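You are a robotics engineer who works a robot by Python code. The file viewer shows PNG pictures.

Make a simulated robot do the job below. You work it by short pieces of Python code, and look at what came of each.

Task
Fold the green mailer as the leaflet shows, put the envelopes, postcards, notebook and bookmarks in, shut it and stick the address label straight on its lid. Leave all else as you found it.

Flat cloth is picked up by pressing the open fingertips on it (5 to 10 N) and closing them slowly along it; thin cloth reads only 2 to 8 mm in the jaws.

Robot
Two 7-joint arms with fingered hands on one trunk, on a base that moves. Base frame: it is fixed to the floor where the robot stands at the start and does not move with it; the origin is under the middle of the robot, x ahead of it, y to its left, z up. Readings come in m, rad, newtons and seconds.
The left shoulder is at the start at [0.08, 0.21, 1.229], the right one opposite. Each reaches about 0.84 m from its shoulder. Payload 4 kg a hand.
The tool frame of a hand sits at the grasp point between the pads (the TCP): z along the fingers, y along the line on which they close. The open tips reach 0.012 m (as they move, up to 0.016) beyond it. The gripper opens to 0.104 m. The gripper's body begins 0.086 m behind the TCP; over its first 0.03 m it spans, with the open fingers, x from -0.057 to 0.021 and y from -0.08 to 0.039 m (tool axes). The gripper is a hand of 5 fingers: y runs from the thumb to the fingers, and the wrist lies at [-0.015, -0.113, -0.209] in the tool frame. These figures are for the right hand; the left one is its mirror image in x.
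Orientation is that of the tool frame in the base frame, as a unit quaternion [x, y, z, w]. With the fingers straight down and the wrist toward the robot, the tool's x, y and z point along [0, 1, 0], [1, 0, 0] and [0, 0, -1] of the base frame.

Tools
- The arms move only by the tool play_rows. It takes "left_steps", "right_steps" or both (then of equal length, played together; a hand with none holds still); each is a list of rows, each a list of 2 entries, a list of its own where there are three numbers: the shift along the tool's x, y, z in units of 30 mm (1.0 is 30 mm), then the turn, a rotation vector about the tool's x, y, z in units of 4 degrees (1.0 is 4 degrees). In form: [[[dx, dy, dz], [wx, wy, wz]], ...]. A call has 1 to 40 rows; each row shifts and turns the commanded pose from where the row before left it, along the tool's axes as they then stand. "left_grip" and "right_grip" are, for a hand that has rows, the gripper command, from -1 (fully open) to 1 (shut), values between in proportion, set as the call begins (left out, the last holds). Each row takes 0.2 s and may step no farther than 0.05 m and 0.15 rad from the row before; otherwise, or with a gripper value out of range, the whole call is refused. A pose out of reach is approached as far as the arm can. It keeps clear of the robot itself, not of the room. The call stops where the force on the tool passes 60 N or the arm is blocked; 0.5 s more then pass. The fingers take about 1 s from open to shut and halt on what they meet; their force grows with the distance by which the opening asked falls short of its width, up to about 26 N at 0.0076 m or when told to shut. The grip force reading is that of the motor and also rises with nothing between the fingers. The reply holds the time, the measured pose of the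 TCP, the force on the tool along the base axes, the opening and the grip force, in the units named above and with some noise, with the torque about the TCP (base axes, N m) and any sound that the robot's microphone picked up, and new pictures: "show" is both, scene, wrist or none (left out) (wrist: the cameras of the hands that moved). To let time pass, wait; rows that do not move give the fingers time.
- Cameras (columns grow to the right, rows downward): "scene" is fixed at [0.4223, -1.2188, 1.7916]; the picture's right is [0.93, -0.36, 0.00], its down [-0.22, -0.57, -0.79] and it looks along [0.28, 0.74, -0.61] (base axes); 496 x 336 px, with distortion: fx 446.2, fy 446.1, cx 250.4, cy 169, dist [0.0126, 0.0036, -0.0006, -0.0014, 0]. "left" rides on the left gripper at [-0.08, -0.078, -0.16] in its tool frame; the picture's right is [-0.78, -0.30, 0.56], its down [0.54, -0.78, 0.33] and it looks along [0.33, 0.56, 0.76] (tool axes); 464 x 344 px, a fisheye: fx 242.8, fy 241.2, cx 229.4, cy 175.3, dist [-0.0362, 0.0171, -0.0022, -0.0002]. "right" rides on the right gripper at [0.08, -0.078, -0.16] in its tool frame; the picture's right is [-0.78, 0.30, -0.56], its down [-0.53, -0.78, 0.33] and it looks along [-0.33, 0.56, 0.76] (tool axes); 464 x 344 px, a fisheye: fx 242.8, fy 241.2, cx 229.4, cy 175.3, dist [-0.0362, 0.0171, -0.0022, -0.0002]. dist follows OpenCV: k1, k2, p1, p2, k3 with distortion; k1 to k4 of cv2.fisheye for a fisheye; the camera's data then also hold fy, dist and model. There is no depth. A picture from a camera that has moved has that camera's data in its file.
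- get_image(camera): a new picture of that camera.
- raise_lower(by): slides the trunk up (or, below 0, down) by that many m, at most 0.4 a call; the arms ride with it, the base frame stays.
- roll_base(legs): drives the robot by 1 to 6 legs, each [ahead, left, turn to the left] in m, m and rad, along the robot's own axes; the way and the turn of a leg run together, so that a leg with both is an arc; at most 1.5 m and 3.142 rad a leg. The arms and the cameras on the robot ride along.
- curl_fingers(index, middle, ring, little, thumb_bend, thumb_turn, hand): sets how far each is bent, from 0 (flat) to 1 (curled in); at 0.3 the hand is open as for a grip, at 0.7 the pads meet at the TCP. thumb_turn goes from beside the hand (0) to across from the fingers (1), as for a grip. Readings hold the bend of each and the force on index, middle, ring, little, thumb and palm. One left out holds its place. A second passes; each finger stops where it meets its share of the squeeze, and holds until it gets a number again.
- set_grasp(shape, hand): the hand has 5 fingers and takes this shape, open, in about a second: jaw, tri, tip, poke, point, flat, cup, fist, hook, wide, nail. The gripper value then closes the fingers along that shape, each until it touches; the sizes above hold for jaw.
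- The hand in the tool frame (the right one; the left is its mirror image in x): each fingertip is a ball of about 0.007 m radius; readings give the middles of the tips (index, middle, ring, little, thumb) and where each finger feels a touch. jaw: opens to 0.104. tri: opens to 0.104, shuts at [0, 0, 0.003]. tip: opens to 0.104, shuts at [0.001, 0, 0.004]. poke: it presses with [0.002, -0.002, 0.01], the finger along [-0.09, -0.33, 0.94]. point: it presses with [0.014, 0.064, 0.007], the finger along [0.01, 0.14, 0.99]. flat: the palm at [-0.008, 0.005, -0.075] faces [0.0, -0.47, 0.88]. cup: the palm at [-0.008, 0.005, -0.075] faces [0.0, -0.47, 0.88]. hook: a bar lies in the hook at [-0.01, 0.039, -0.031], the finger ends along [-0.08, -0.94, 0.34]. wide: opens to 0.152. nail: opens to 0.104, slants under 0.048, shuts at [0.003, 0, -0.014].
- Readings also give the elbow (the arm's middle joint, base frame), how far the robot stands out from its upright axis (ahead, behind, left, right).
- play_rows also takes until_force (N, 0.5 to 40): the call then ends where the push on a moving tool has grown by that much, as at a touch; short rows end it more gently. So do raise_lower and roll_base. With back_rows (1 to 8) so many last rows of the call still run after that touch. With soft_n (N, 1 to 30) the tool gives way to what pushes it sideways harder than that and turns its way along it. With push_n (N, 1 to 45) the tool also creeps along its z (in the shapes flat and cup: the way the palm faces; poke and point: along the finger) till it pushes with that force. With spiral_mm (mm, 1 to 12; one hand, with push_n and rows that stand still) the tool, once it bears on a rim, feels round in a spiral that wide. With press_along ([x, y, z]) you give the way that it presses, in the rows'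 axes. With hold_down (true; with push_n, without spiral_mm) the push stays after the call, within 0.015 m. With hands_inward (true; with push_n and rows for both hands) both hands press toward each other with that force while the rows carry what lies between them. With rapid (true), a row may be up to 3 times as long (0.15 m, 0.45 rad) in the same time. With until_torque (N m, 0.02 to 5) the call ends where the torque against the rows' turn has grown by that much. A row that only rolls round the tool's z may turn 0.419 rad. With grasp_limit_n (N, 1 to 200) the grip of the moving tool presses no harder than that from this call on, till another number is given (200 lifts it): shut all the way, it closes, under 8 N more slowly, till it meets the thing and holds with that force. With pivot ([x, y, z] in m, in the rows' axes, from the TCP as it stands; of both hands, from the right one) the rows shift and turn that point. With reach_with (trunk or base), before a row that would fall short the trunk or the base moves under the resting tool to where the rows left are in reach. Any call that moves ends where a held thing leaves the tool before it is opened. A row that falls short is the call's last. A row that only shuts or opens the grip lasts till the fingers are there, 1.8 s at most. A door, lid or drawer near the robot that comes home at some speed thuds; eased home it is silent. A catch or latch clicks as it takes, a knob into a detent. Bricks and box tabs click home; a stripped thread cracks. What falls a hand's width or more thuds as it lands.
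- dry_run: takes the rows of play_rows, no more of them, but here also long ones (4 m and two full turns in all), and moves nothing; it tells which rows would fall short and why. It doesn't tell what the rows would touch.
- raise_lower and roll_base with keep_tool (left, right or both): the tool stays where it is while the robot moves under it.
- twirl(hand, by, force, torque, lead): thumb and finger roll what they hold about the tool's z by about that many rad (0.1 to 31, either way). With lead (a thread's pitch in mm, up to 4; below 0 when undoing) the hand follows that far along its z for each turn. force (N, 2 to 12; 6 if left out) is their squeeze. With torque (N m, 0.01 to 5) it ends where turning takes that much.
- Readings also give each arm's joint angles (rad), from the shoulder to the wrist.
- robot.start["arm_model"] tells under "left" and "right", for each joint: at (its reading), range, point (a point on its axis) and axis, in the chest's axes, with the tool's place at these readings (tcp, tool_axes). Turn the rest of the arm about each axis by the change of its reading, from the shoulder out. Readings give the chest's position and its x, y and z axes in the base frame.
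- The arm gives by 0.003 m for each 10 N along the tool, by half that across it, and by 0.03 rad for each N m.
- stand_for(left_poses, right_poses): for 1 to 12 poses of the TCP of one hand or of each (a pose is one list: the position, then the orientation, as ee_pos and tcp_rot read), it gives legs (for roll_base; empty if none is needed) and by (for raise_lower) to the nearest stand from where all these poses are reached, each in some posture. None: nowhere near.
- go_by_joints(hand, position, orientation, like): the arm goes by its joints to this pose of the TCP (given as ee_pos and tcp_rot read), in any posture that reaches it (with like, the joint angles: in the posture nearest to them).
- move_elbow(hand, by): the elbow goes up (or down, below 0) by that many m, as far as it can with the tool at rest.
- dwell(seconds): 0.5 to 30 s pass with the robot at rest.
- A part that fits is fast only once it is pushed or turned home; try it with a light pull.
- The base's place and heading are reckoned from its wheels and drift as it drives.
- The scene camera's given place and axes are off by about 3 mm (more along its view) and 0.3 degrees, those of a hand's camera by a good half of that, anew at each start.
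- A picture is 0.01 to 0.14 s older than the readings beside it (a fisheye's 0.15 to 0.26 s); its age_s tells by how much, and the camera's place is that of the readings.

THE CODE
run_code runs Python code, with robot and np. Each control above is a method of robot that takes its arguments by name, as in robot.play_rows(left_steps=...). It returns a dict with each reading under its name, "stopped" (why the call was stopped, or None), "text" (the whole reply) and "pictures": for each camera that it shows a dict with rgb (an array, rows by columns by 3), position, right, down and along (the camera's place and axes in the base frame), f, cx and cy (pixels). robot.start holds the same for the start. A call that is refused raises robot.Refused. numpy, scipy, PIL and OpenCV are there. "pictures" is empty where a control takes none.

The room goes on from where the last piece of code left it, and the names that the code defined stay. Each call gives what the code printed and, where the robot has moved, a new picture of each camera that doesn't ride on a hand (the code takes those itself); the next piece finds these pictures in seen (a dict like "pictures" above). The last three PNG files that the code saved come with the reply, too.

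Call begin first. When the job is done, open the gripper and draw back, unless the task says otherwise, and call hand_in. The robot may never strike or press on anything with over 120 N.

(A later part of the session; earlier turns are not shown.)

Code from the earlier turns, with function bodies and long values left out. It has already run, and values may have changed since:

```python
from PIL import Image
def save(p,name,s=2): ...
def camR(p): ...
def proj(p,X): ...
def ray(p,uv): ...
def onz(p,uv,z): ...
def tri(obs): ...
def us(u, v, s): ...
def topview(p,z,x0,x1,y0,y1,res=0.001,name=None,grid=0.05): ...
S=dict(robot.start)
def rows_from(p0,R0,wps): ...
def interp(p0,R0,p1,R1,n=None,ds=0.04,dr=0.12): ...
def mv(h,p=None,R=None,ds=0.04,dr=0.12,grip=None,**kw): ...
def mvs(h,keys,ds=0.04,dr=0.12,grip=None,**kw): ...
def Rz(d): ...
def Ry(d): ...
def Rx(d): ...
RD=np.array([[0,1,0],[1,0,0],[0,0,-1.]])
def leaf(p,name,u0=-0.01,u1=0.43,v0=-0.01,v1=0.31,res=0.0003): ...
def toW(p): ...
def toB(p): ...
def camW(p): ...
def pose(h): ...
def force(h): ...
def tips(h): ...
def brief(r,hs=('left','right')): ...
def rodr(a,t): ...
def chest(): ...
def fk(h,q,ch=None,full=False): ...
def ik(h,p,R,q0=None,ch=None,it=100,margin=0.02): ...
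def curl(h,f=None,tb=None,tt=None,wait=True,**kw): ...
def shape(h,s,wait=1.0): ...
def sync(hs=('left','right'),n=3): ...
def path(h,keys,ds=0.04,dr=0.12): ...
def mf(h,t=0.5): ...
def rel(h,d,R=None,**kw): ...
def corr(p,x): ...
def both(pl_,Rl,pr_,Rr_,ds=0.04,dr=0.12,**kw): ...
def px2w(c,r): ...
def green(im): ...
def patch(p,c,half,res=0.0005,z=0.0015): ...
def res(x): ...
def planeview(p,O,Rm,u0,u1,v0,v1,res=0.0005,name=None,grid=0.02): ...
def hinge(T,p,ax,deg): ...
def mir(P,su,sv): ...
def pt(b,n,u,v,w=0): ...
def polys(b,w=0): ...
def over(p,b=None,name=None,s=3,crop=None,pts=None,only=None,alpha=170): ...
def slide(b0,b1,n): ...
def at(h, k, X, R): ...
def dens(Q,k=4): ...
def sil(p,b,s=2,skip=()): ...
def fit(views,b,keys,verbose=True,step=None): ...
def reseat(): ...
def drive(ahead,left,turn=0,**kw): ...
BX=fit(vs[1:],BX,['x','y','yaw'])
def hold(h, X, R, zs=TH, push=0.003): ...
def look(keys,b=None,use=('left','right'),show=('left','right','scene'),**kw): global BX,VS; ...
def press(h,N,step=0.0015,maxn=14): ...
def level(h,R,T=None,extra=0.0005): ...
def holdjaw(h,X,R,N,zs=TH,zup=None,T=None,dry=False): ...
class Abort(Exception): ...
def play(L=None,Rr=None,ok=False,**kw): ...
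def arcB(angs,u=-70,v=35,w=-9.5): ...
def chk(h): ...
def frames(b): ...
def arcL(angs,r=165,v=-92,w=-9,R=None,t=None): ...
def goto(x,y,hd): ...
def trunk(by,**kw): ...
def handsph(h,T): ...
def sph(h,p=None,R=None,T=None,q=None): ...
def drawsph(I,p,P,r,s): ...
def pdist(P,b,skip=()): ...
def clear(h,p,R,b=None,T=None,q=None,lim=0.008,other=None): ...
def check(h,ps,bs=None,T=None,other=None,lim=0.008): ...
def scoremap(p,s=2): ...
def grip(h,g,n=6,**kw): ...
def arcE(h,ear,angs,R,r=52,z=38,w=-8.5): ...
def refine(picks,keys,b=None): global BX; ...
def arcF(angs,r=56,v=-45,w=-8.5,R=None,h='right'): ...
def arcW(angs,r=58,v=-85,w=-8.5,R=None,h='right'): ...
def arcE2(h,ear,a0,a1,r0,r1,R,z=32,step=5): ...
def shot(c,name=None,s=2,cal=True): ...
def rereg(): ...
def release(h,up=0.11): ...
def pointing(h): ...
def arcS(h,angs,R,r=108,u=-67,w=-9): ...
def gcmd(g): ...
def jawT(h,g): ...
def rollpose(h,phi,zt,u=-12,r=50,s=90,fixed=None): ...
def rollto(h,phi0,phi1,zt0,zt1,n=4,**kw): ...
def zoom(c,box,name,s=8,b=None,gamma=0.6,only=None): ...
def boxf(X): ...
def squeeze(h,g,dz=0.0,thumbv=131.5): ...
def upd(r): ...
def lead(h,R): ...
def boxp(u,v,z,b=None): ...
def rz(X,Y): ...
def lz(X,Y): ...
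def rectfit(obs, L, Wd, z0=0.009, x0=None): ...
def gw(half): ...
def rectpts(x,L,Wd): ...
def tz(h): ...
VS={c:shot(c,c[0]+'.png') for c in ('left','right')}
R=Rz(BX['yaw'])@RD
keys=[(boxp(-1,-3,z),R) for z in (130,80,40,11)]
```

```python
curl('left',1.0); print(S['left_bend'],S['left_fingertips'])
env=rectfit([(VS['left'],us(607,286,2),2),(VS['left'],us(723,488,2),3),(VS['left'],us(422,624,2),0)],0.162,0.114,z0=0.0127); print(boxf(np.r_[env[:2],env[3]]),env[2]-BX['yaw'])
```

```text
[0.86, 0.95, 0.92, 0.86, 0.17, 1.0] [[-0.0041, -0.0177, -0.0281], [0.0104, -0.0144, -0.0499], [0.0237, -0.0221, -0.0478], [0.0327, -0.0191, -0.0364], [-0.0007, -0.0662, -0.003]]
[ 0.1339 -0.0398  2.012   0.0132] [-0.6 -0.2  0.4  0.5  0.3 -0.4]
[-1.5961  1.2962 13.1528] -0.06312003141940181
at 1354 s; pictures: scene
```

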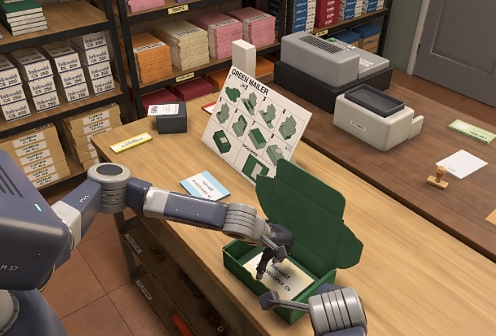

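```python
R=Rz(BX['yaw'])@RD; t=np.array(S['left_fingertips'][4])
mv('left',at('left',t,boxp(-67,1,40),R),R,ds=0.01,quiet=True)
r=mv('left',at('left',t,boxp(-67,1,11.5),R),R,ds=0.003,until_force=2.5); print(boxf(tips('left')).round(1))
r=mv('left',at('left',t,boxp(-51,1,11.5),R),R,ds=0.002,until_force=2.5); print(boxf(tips('left')).round(1))
rel('left',[-0.003,0,0.02],ds=0.005,quiet=True,ok=True)
mv('left',boxp(-10,0,150),R,quiet=True); chk('left')
shape('left','wide',1)
look(['x','y','yaw'],use=('right','left'),show=('left','right'))
```

```text
t=1357.4 stop=None
  l p=[ 0.1349 -0.0393  0.0092] F=[ 0.3 -0.1  0.7] w=0.0542 ff=[0.0, 0.0, 0.0, 0.0, 0.3, 0.0]
  extra {'stops so far': '1, the hardest at 62 N'}
[[-14.6  -3.5  55.6]
 [ -7.8  11.2  67.6]
 [-10.6  26.9  71.9]
 [-18.3  34.5  63.7]
 [-66.8   1.1  12.3]]
t=1359.5 stop=None
  l p=[ 0.1498 -0.0387  0.0078] F=[-1.4  1.   0.3] w=0.0650 ff=[0.0, 0.1, 0.1, 0.0, 0.4, 0.0]
  extra {'left_touch': [None, None, None, None, [-0.0001, -0.0577, -0.0072]], 'stops so far': '1, the hardest at 62 N'}
[[  6.9  -4.2  64. ]
 [  7.2  11.3  66.2]
 [  4.5  26.7  70.1]
 [  1.   37.1  71.8]
 [-51.8   1.2  10.9]]
resync left [-0.0016  0.0014 -0.0004]
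{'x': 0.1363, 'y': -0.0412, 'yaw': 2.5}
at 1366 s; pictures: scene, l.png, r.png
```

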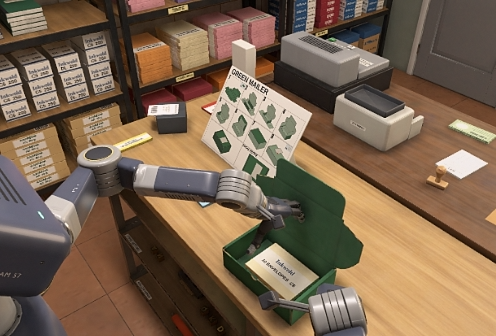

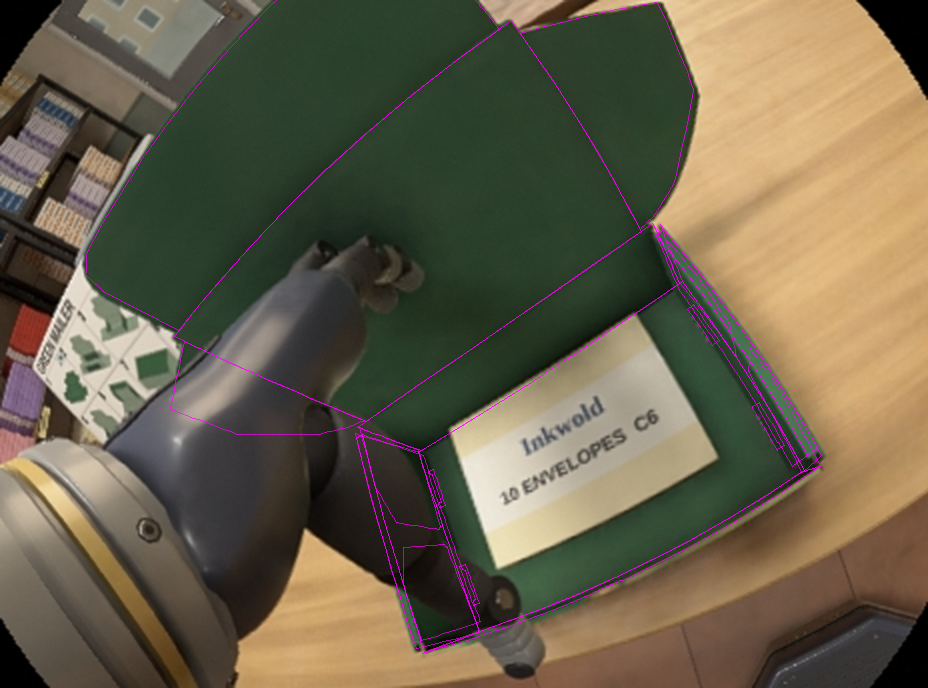

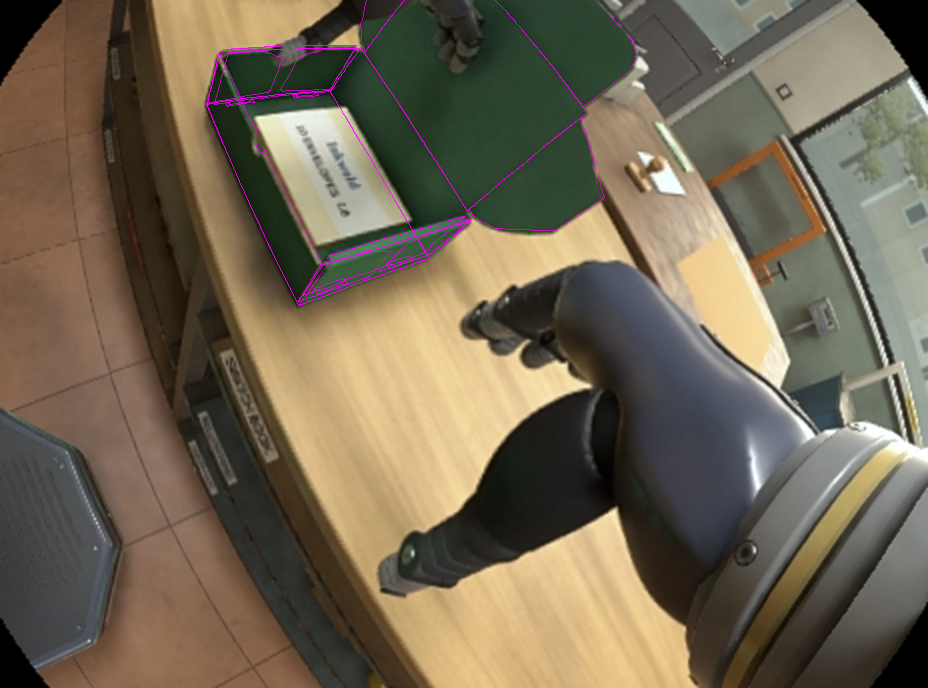

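```python
both([0.05,0.0,0.16],Rz(-3)@RD,[-0.05,-0.40,0.18],Rz(35)@RD,quiet=True,left_grip=gw(0.07))
goto(-0.44,0.20,0)
robot.dwell(seconds=0.5)
VS={c:shot(c,c[0]+'.png') for c in ('left','right')}
topview(VS['left'],0.009,0.05,0.35,0.2,0.55,res=0.0004,name='top.png')
```

```text
t=1370.1 stop=None
  l p=[0.0891 0.3657 0.1596] F=[-0.4  0.8 -0.4] w=0.1236 ff=[0.1, 0.1, 0.0, 0.0, 0.0, 0.0]
  r p=[-0.0148 -0.0295  0.1792] F=[ 0.6 -0.3  0.7] w=0.0979 ff=[0.0, 0.0, 0.0, 0.0, 0.0, 0.0]
  extra {'stops so far': '1, the hardest at 62 N'}
[-0.4379  0.1982  0.3743] -0.6983551791865481
at 1372 s; pictures: scene, l.png, r.png, top.png
```

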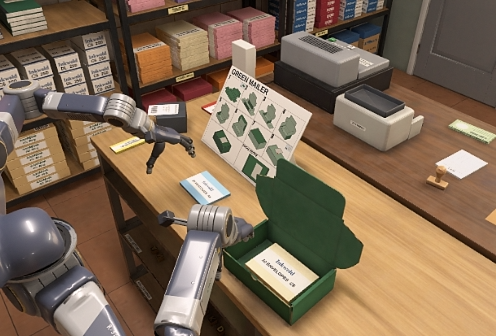

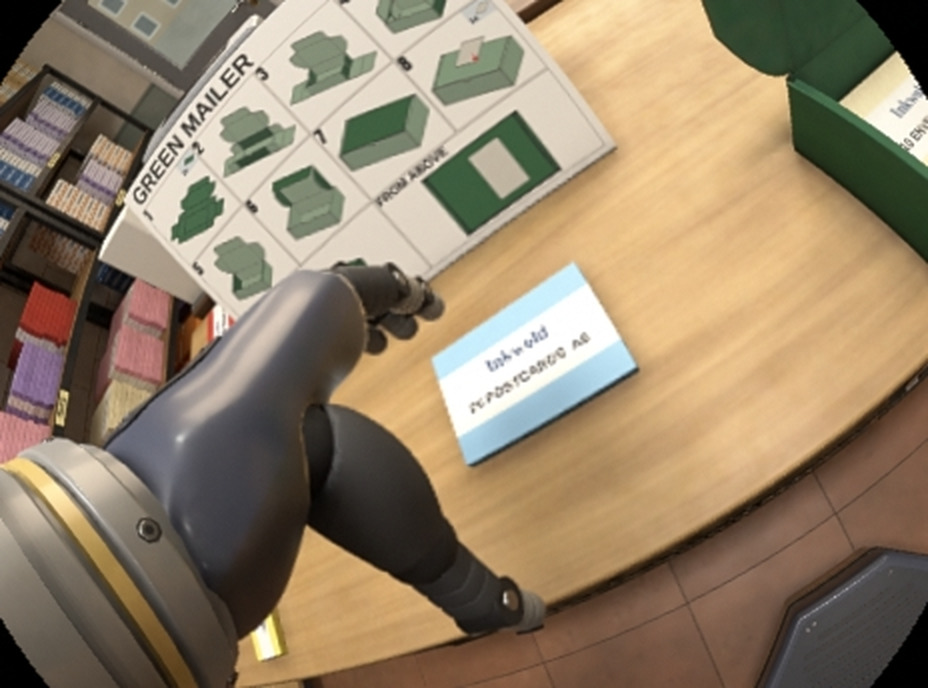

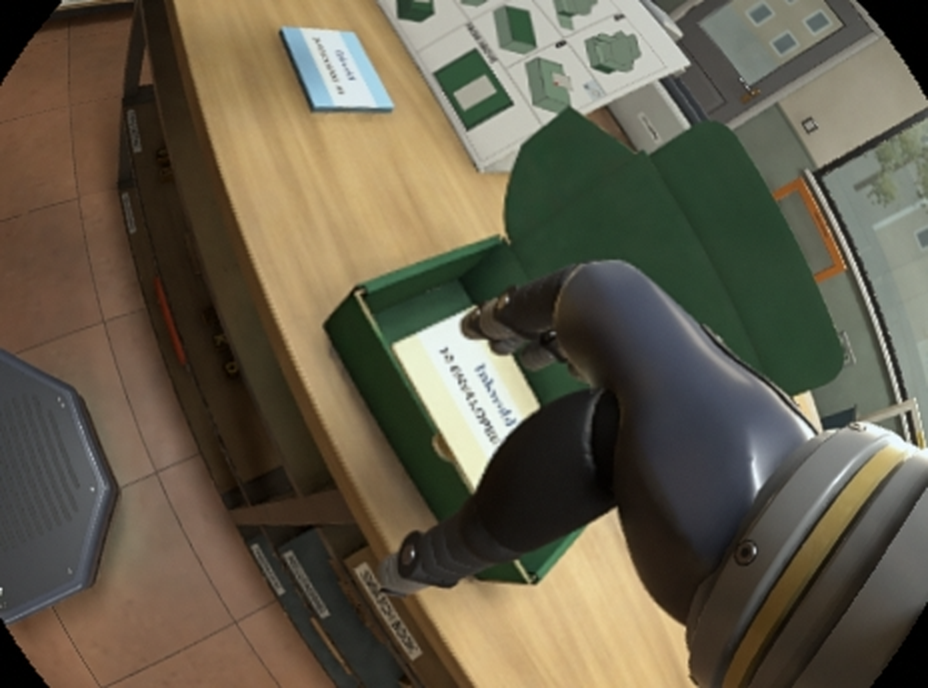

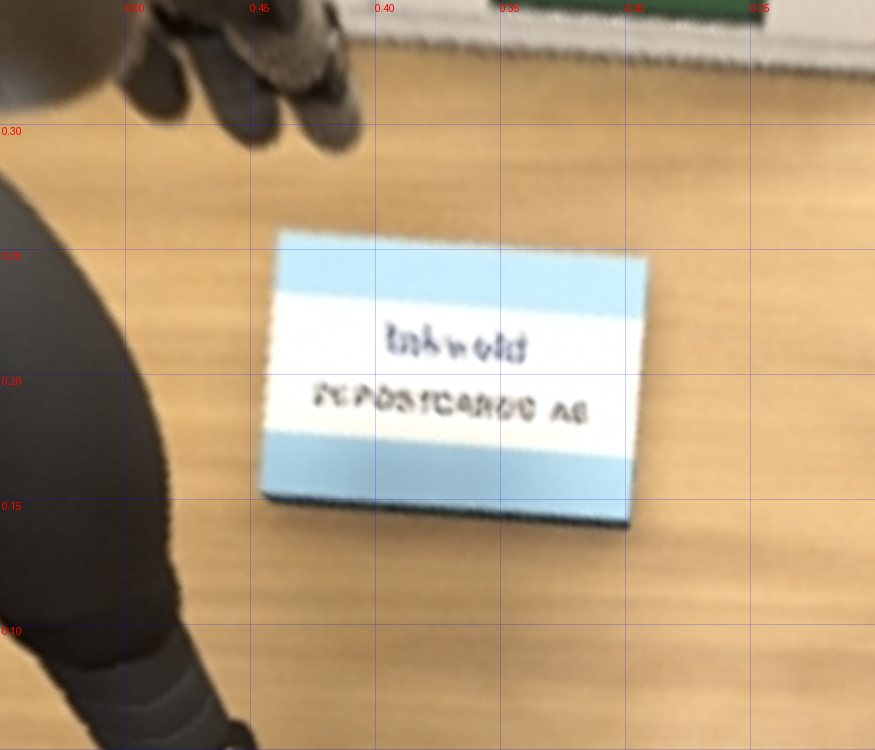

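```python
def pick(h,c,yaw,w,zt=0.0105,gf=gw,pitch=0.8,N=10,xo=0.003,zs=0.0,hover=0.12,mar=0.008):
    R=Rz(yaw)@Ry(-pitch)@RD; sg=1 if h=='left' else -1
    P=np.r_[c[0],c[1],zs]-Rz(yaw)@RD@[sg*xo,0,0]
    mvs(h,[(P+[0,0,hover],R),(P+[0,0,0.03],R)],grip=gf(w/2+0.007+mar),quiet=True,grasp_limit_n=200)
    mv(h,P+[0,0,zt],ds=0.003,quiet=True,until_force=5); print(mf(h),tz(h),S[h+'_finger forces'])
    grip(h,gf(w/2+0.007+0.003),n=5); print(mf(h),tz(h),S[h+'_finger forces'])
    grip(h,gf(w/2-0.006),n=10,grasp_limit_n=N,ok=True); print(mf(h),tz(h),S[h+'_finger forces'],S[h+'_fingertips'],S[h+'_width'],S.get(h+'_touch'))
    rel(h,[0,0,0.02],ds=0.003,ok=True,quiet=True); print(mf(h),S[h+'_finger forces'],S[h+'_fingertips'],S.get(h+'_touch'))
mvs('left',[([0.2,0.365,0.12],Rz(-4.5)@RD),([0.2,0.365,0.01],Rz(-4.5)@RD)],dry=True)
```

```text
every row is in reach
left fingertips at the last pose, as now bent (base frame): [[0.78, -0.144, 0.873], [0.777, -0.127, 0.872], [0.773, -0.11, 0.876], [0.767, -0.095, 0.897], [0.643, -0.168, 0.874]]
at 1372 s; pictures: scene
```

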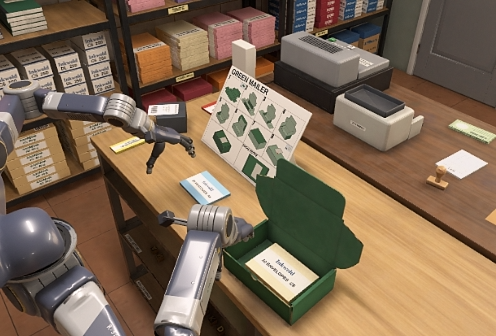

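```python
pick('left',(0.1996,0.3683),-4.5,0.105,zt=0.0098)
VS={c:shot(c,c[0]+'.png') for c in ('left','right')}
```

```text
[0.5738 0.0675 0.16  ] [12.9 11.2 15.5 35.8 12.5] [0.0, 0.1, 0.0, 0.0, 0.1, 0.1]
[-0.175   0.3555 -0.29  ] [ 9.8  7.7 12.6 32.9  8.9] [0.1, 0.0, 0.1, 0.0, 0.4, 0.0]
[0.505  0.2553 3.27  ] [ 8.8  9.  12.9 27.2 11.1] [4.9, 4.1, 2.3, 0.1, 10.8, 0.1] [[-0.0058, 0.0563, 0.0041], [0.0106, 0.0552, 0.0039], [0.0265, 0.0539, -0.0001], [0.0434, 0.0504, -0.0144], [0.0003, -0.061, 0.0006]] 0.1018 [[-0.0066, 0.05, -0.0002], [0.011, 0.0501, 0.004], [0.0274, 0.049, 0.0013], None, [-0.0012, -0.0547, -0.0004]]
[-0.0266  0.2586 -1.41  ] [3.5, 4.5, 2.5, 0.0, 9.9, 0.0] [[-0.0051, 0.0552, 0.0031], [0.0106, 0.0552, 0.0039], [0.0265, 0.0539, -0.0001], [0.0434, 0.0504, -0.0144], [-0.0006, -0.061, 0.0017]] [[-0.0058, 0.051, 0.0014], [0.0107, 0.0495, 0.0044], [0.0276, 0.0482, 0.0008], None, [-0.0004, -0.0555, 0.001]]
at 1383 s; pictures: scene, l.png, r.png
```

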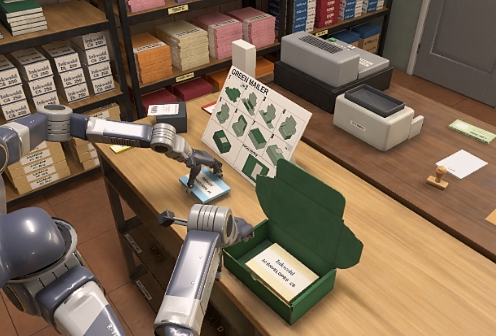

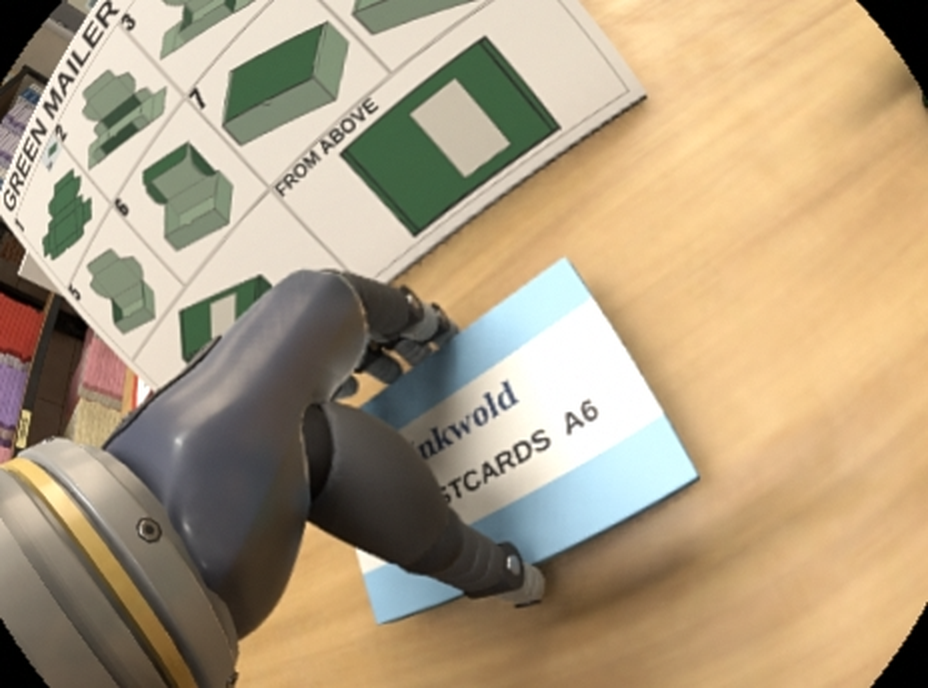

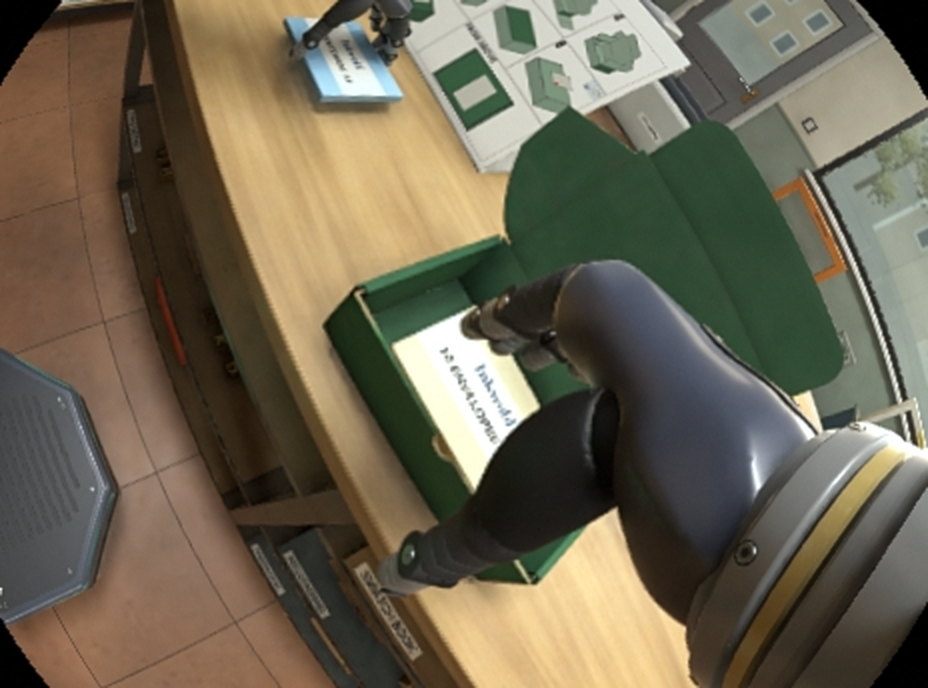

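```python
VLEAF=VS['left']
mv('left',[0.11,0.37,0.13],Rz(2)@Ry(-0.8)@RD,ds=0.015,dr=0.04,quiet=True)
mv('right',[0.01,0.03,0.2],Rz(35)@RD,quiet=True)
goto(-0.46,-0.14,0)
print(mf('left'),S['left_finger forces'])
look(['x','y','yaw'],use=('right',),show=('left','right'))
print(fit([VS['left']],BX,['x','y','yaw'])['x'])
```

```text
t=1389.8 stop=None
  l p=[0.0836 0.0359 0.1286] F=[-0.2 -1.  -1.7] w=0.0980 ff=[2.5, 4.5, 2.2, 0.1, 8.5, 0.0]
  r p=[-0.0124 -0.3093  0.2011] F=[0.2 0.4 0.7] w=0.0979 ff=[0.0, 0.0, 0.0, 0.0, 0.0, 0.1]
  extra {'left_touch': [[-0.0061, 0.0499, 0.0023], [0.0102, 0.0494, 0.0037], [0.0276, 0.049, 0.0016], None, [-0.0002, -0.0553, 0.002]], 'stops so far': '1, the hardest at 62 N'}
[-0.4616 -0.1399  0.3706] -0.33394492176007384
[-0.2611  0.4858 -1.46  ] [2.7, 4.4, 2.1, 0.1, 8.5, 0.0]
{'x': 0.1338, 'y': -0.0488, 'yaw': 1.9}
{'x': 0.1331, 'y': -0.0494, 'yaw': 2.2}
0.13305208687075218
at 1392 s; pictures: scene, l.png, r.png
```

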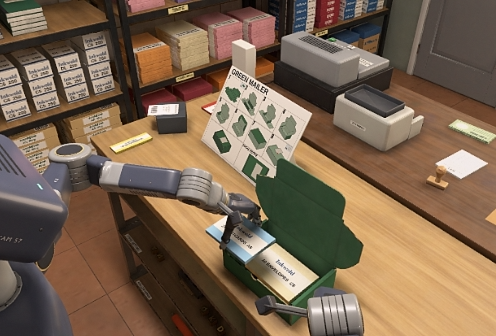

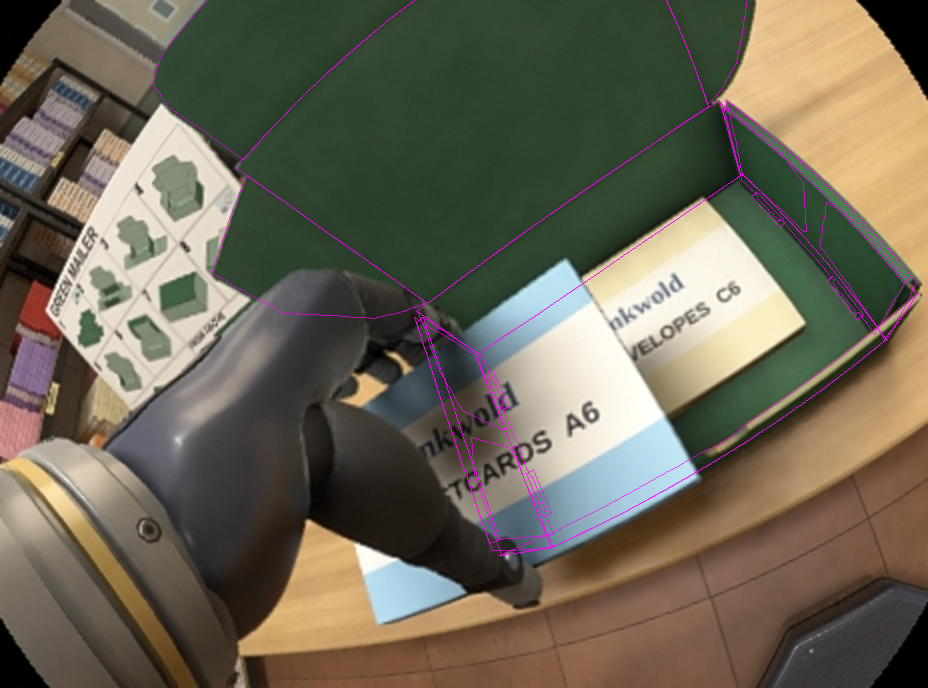

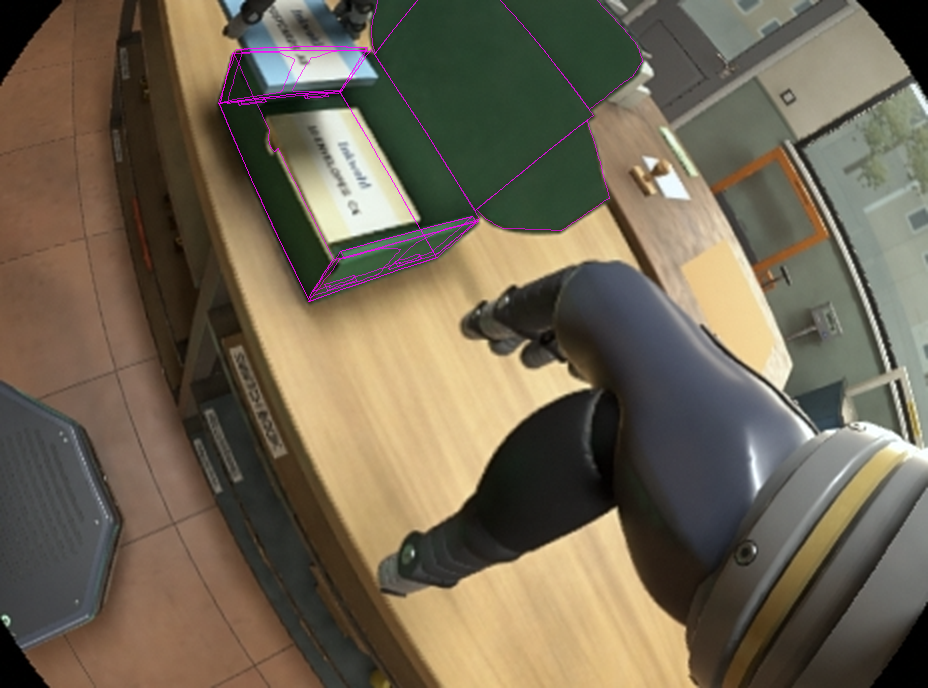

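```python
BX.update(x=0.1335,y=-0.049,yaw=2.0)
R=Rz(BX['yaw'])@Ry(-0.8)@RD
mv('left',boxp(3,-3,100),R,ds=0.02,dr=0.03,quiet=True); print(S['left_width'],S['left_finger forces'],S['left_fingertips'])
r=mv('left',boxp(4,-3,40),R,ds=0.015,quiet=True); print(S['left_width'],S['left_finger forces'])
r=mv('left',boxp(4,-3,22),R,ds=0.003,until_force=3); print(boxf(tips('left')).round(1),mf('left'))
look([],show=('left','right'))
```

```text
0.098 [2.6, 4.4, 2.1, 0.0, 8.4, 0.0] [[-0.006, 0.0554, 0.0046], [0.0113, 0.0536, 0.0037], [0.0278, 0.0545, -0.0004], [0.0434, 0.0504, -0.0144], [-0.0009, -0.0603, 0.0002]]
0.098 [2.7, 4.5, 2.0, 0.0, 8.3, 0.0]
t=1396.5 stop=stopped in row 6 (left hand): the force on the tool changed by as much as was asked; the commanded pose now lies on the row's line, as far along as the tool got
  l p=[ 0.1374 -0.0532  0.0293] F=[ 0.3  0.2 -0.2] w=0.0984 ff=[2.0, 4.8, 1.9, 0.0, 8.7, 0.0]
  extra {'left_touch': [[-0.0074, 0.0508, 0.0017], [0.0109, 0.0496, 0.0037], [0.0289, 0.0494, 0.0027], None, [0.0008, -0.0551, 0.0023]], 'stops so far': '1, the hardest at 62 N', 'stopped in row 6 (left hand)': "the force on the tool changed by as much as was asked; the commanded pose now lies on the row's line, as far along as the tool got"}
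[[ 59.2 -10.5  25.4]
 [ 59.2   6.5  26.4]
 [ 56.6  22.8  29.1]
 [ 54.1  38.9  44.3]
 [-56.3  -4.6  27.3]] [ 0.1104  0.2279 -0.18  ]
at 1398 s; pictures: scene, l.png, r.png
```

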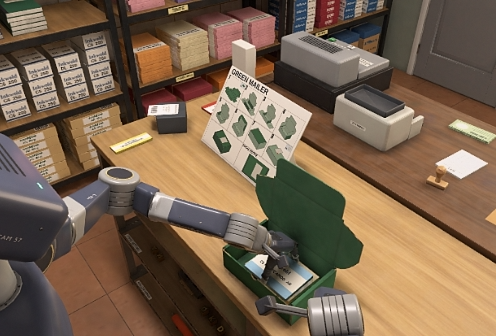

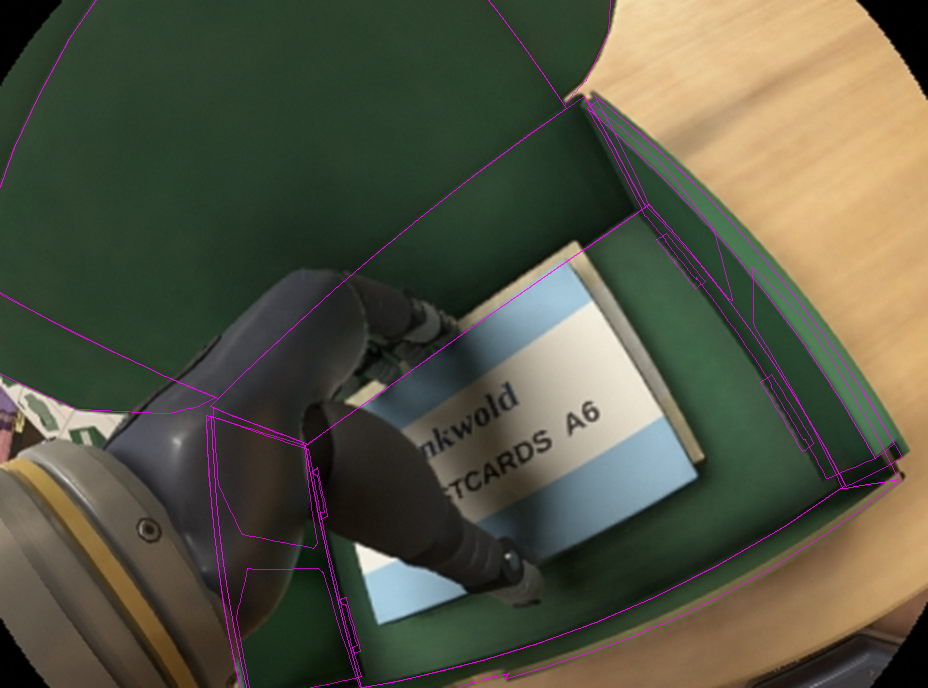

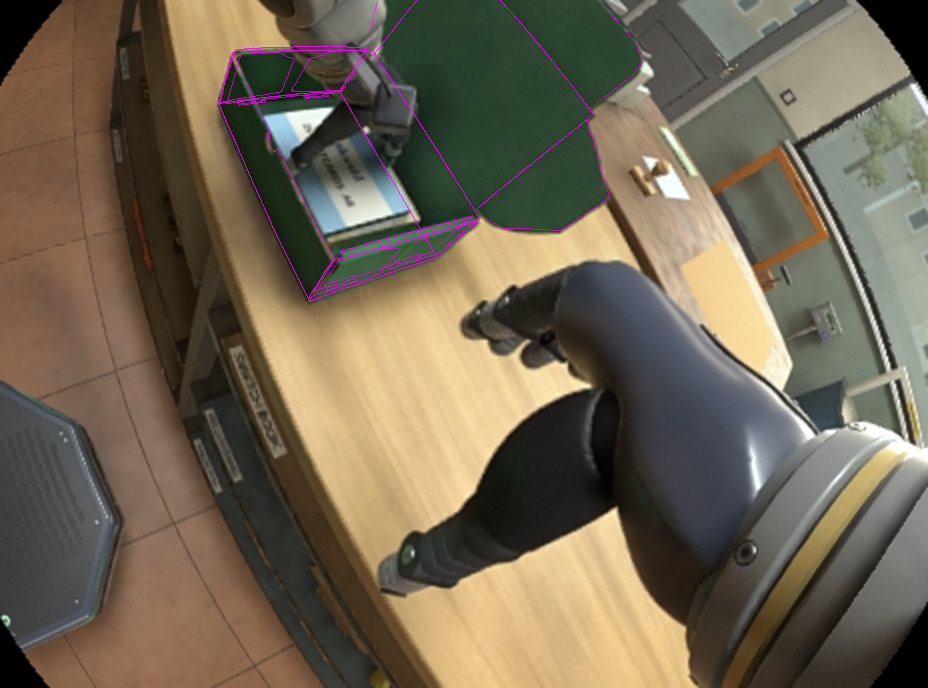

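```python
grip('left',gw(0.0625),n=8,ok=True); print(boxf(tips('left')).round(1),mf('left'),S['left_finger forces'])
rel('left',[-0.001,0,0.018],ds=0.003,ok=True,quiet=True); print(mf('left'),S['left_finger forces'])
rel('left',[0,0,0.02],ds=0.008,ok=True,quiet=True)
curl('left',1.0); curl('left',1.0); print(S['left_bend'],S['left_fingertips'],boxf(tips('left')).round(1))
look(['x','y','yaw'],use=('right',),show=('left','right'))
```

```text
[[ 64.6 -10.4  28. ]
 [ 64.4   6.   26.8]
 [ 63.9  24.6  30.6]
 [ 57.2  39.2  47.2]
 [-59.9  -3.8  29. ]] [-0.8034  0.2105 -0.12  ] [0.1, 0.2, 0.0, 0.0, 0.0, 0.0]
[0.4858 0.2611 0.33  ] [0.0, 0.0, 0.0, 0.0, 0.1, 0.0]
[0.85, 0.97, 0.9, 0.82, 0.37, 1.0] [[-0.0042, -0.0172, -0.0261], [0.01, -0.0132, -0.0513], [0.0225, -0.023, -0.043], [0.035, -0.0181, -0.0265], [-0.0015, -0.0624, -0.0003]] [[-13.6  -9.8  92. ]
 [ -9.9   4.4 117.2]
 [-19.5  16.9 108.8]
 [-14.4  29.4  92.3]
 [-58.5  -6.9  65.6]]
{'x': 0.1358, 'y': -0.0489, 'yaw': 1.4}
at 1411 s; pictures: scene, l.png, r.png
```

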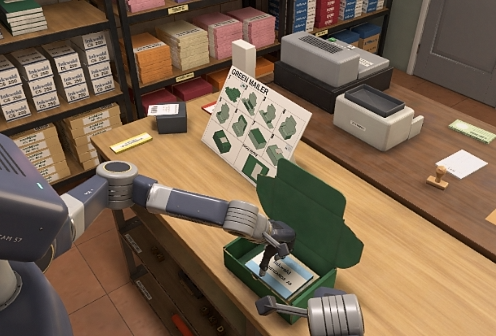

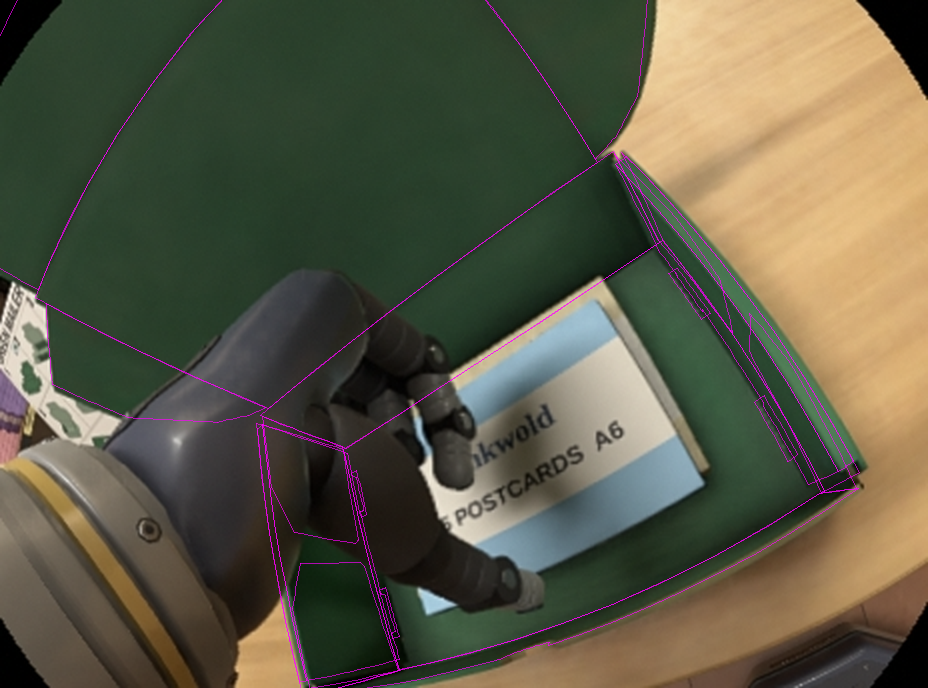

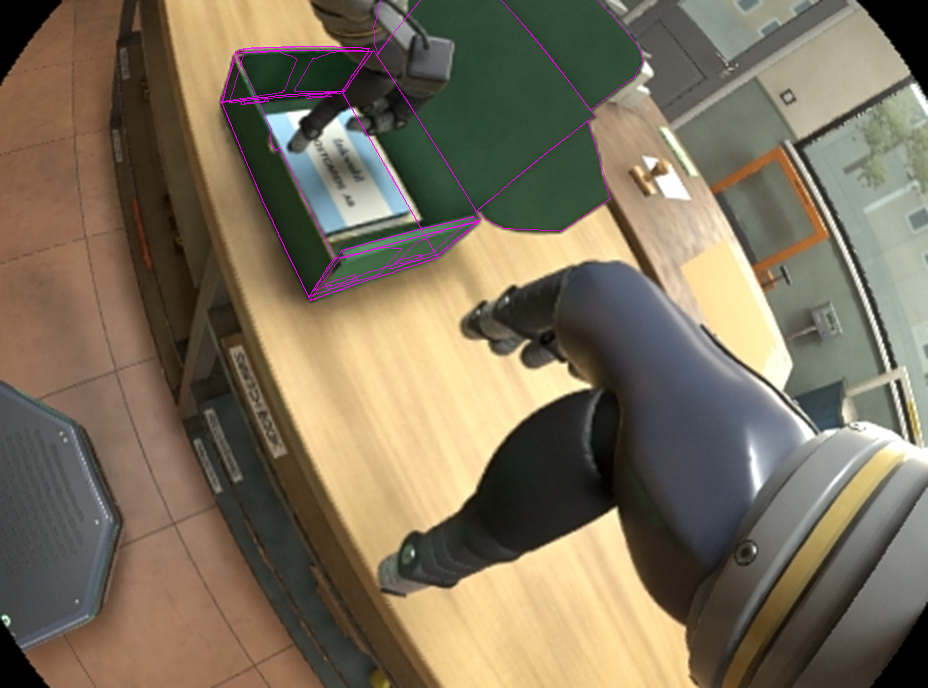

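```python
pc=rectfit([(VS['left'],us(595,299,2),2),(VS['left'],us(705,484,2),3),(VS['left'],us(427,614,2),0)],0.148,0.105,z0=0.022); c=boxf(np.r_[pc[:2],pc[3]]); print(c,pc[2]-BX['yaw'])
R=Rz(BX['yaw'])@RD; t=np.array(S['left_fingertips'][4])
mv('left',at('left',t,boxp(-64,c[1],45),R),R,ds=0.01,quiet=True)
r=mv('left',at('left',t,boxp(-64,c[1],21.5),R),R,ds=0.003,until_force=2.5,quiet=True); print(boxf(tips('left')).round(1))
r=mv('left',at('left',t,boxp(-44,c[1],21.5),R),R,ds=0.002,until_force=3,quiet=True); print(boxf(tips('left')).round(1))
rel('left',[-0.003,0,0.02],ds=0.005,quiet=True,ok=True)
mv('left',boxp(-10,0,130),R,quiet=True); chk('left')
mv('left',boxp(-70,10,170),R,quiet=True)
shape('left','jaw',1)
look(['x','y','yaw'],use=('right','left'),show=('left','right'))
```

```text
[ 0.1387 -0.0496  2.589   0.0232] [ 0.1 -0.6 -0.4  0.3  0.4  0.2]
[ 2.8537 -0.6964 23.1929] 1.1498176388566004
[[-16.5  -3.3  65.5]
 [ -8.8  10.3  79.7]
 [-16.7  26.5  79.7]
 [-22.4  32.8  60.4]
 [-64.3  -0.9  21.3]]
[[ 10.9  -4.9  77.2]
 [ 12.2  10.   80.1]
 [  9.5  25.5  85.3]
 [ -2.4  32.3  71.8]
 [-45.4   0.7  22.9]]
{'x': 0.1354, 'y': -0.0505, 'yaw': 1.9}
at 1424 s; pictures: scene, l.png, r.png
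```

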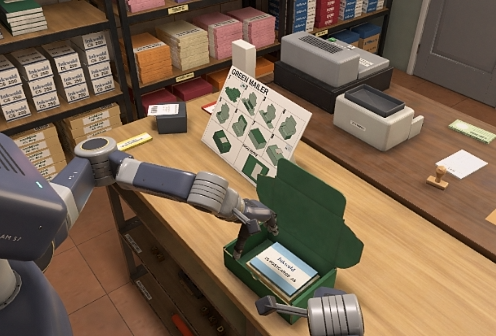

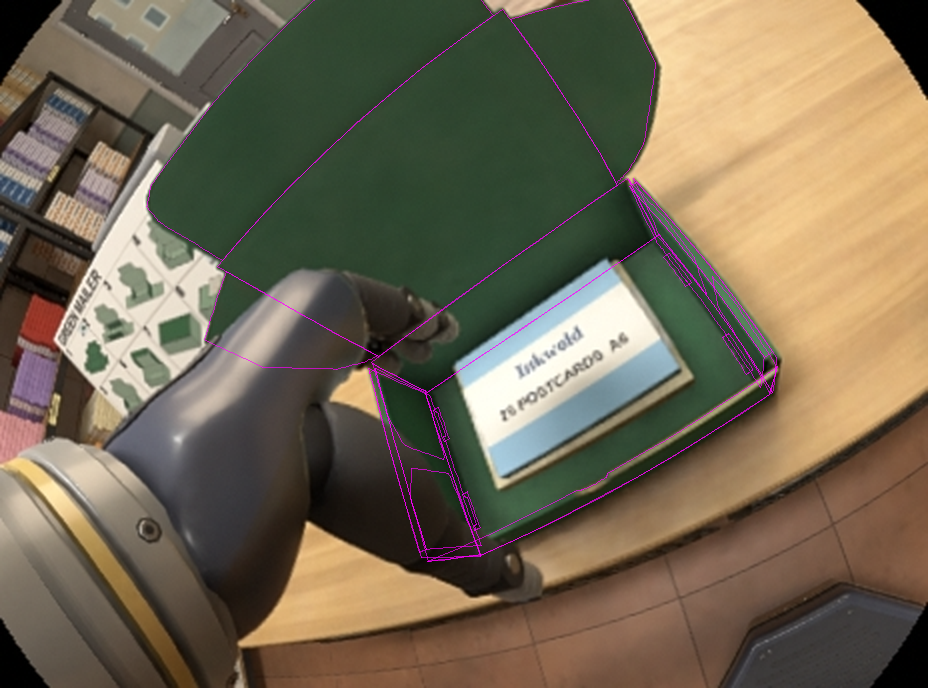

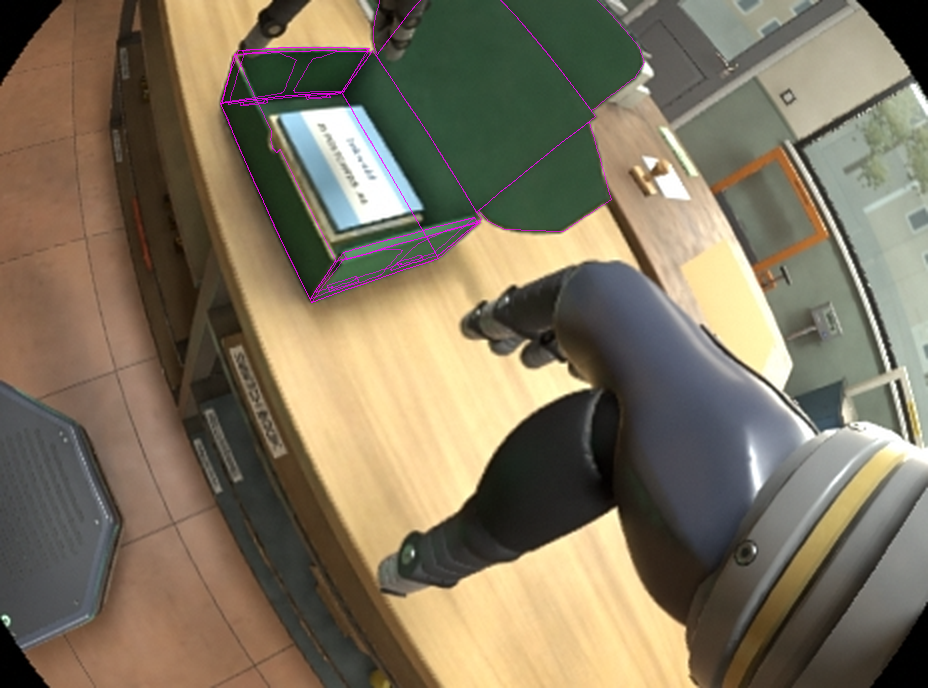

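```python
print({k:v for k,v in S.items() if 'stand' in k or 'trunk' in k or 'base' in k or 'chest' in k})
both([0.0,0.07,0.25],Rz(0)@RD,[-0.03,-0.35,0.25],Rz(25)@RD,quiet=True)
goto(-0.46,0.62,0)
robot.dwell(seconds=0.5)
VS={c:shot(c,c[0]+'.png') for c in ('left','right')}
```

```text
{'trunk travel left (down, up)': [-0.608, 0.232], 'stands out': [0.606, 0.27, 0.462, 0.555], 'chest position': [0.224, -0.8296, 1.2353], 'chest axes': [[0.9592, 0.2826, -0.0026], [-0.2826, 0.9592, 0.0004], [0.0026, 0.0004, 1.0]]}
t=1432.7 stop=None
  l p=[0.0149 0.8067 0.2512] F=[0.1 0.8 0.3] w=0.0968 ff=[0.1, 0.0, 0.1, 0.1, 0.1, 0.0]
  r p=[-0.0284  0.3886  0.2504] F=[-0.6 -0.2 -0.7] w=0.0979 ff=[0.0, 0.1, 0.0, 0.0, 0.0, 0.0]
  extra {'stops so far': '1, the hardest at 62 N'}
[-0.4532  0.6066  0.3738] -1.8994099652237666
at 1438 s; pictures: scene, l.png, r.png
```

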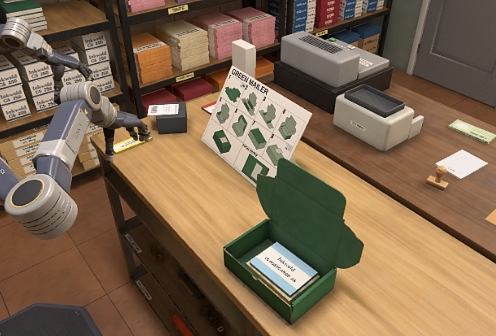

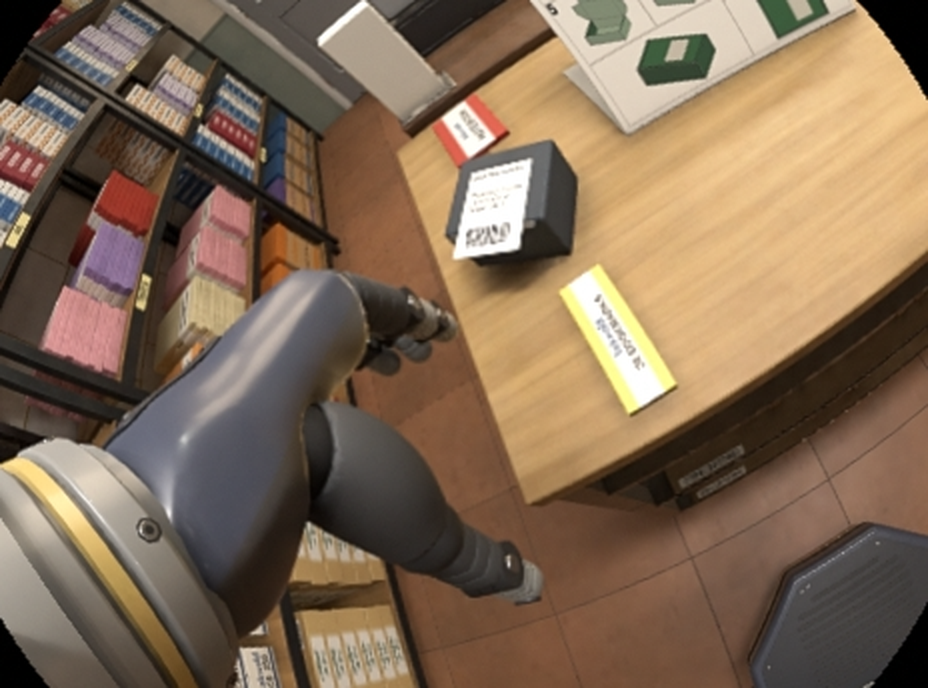

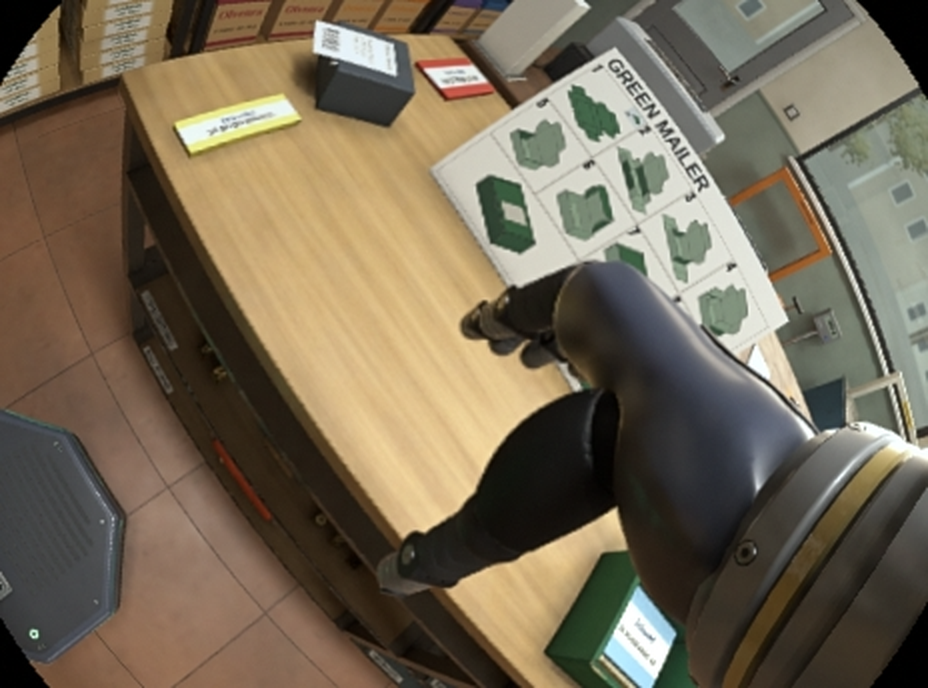

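```python
a=topview(VS['left'],-0.8605,-1.0,1.6,0.0,2.4,res=0.003,grid=0.2)
b=topview(VS['right'],-0.8605,-1.0,1.6,0.0,2.4,res=0.003,grid=0.2)
I=Image.new('RGB',(a.width*2,a.height)); I.paste(a,(0,0)); I.paste(b,(a.width,0)); I.save('top.png')
a=topview(VS['left'],0.012,0.2,0.9,0.55,1.05,res=0.0008)
b=topview(VS['right'],0.012,0.2,0.9,0.55,1.05,res=0.0008)
I=Image.new('RGB',(a.width*2,a.height)); I.paste(a,(0,0)); I.paste(b,(a.width,0)); I.save('a.png')
print(S['stands out'], chest()[0]); print({k:v for k,v in S.items() if 'where' in k or 'place' in k or 'head' in k}); print([k for k in S])
```

```text
[0.539, 0.27, 0.551, 0.565] [-0.4532  0.6066  0.3738]
{'robot x, y, heading': [0.0159, -0.1101, 0.26]}
['stopped', 'text', 't', 'left_ee_pos', 'left_tcp_rot', 'left_ft_force', 'left_torque', 'left_width', 'left_gripper_force', 'left_shape', 'left_bend', 'left_finger forces', 'left_fingertips', 'left_joint angles', 'left_elbow', 'right_ee_pos', 'right_tcp_rot', 'right_ft_force', 'right_torque', 'right_width', 'right_gripper_force', 'right_shape', 'right_bend', 'right_finger forces', 'right_fingertips', 'right_joint angles', 'right_elbow', 'trunk travel left (down, up)', 'robot x, y, heading', 'stands out', 'chest position', 'chest axes', 'pictures', 'arm_model', "right joints allow a turn about the tool's z of", 'right hand out of reach, approached as far as the arm can', 'left_mean force', 'right_mean force', 'stopped in row 21 (right hand)', 'right_touch', "left joints allow a turn about the tool's z of", 'left_touch', 'stopped in row 8 (left hand)', 'stopped in row 5 (left hand)', 'stopped in row 6 (right hand)', 'stops so far', 'stopped in row 20 (right hand)', 'heard', 'stopped in row 7 (right hand)', 'stopped in row 6 (left hand)']
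at 1438 s; pictures: top.png, a.png
```

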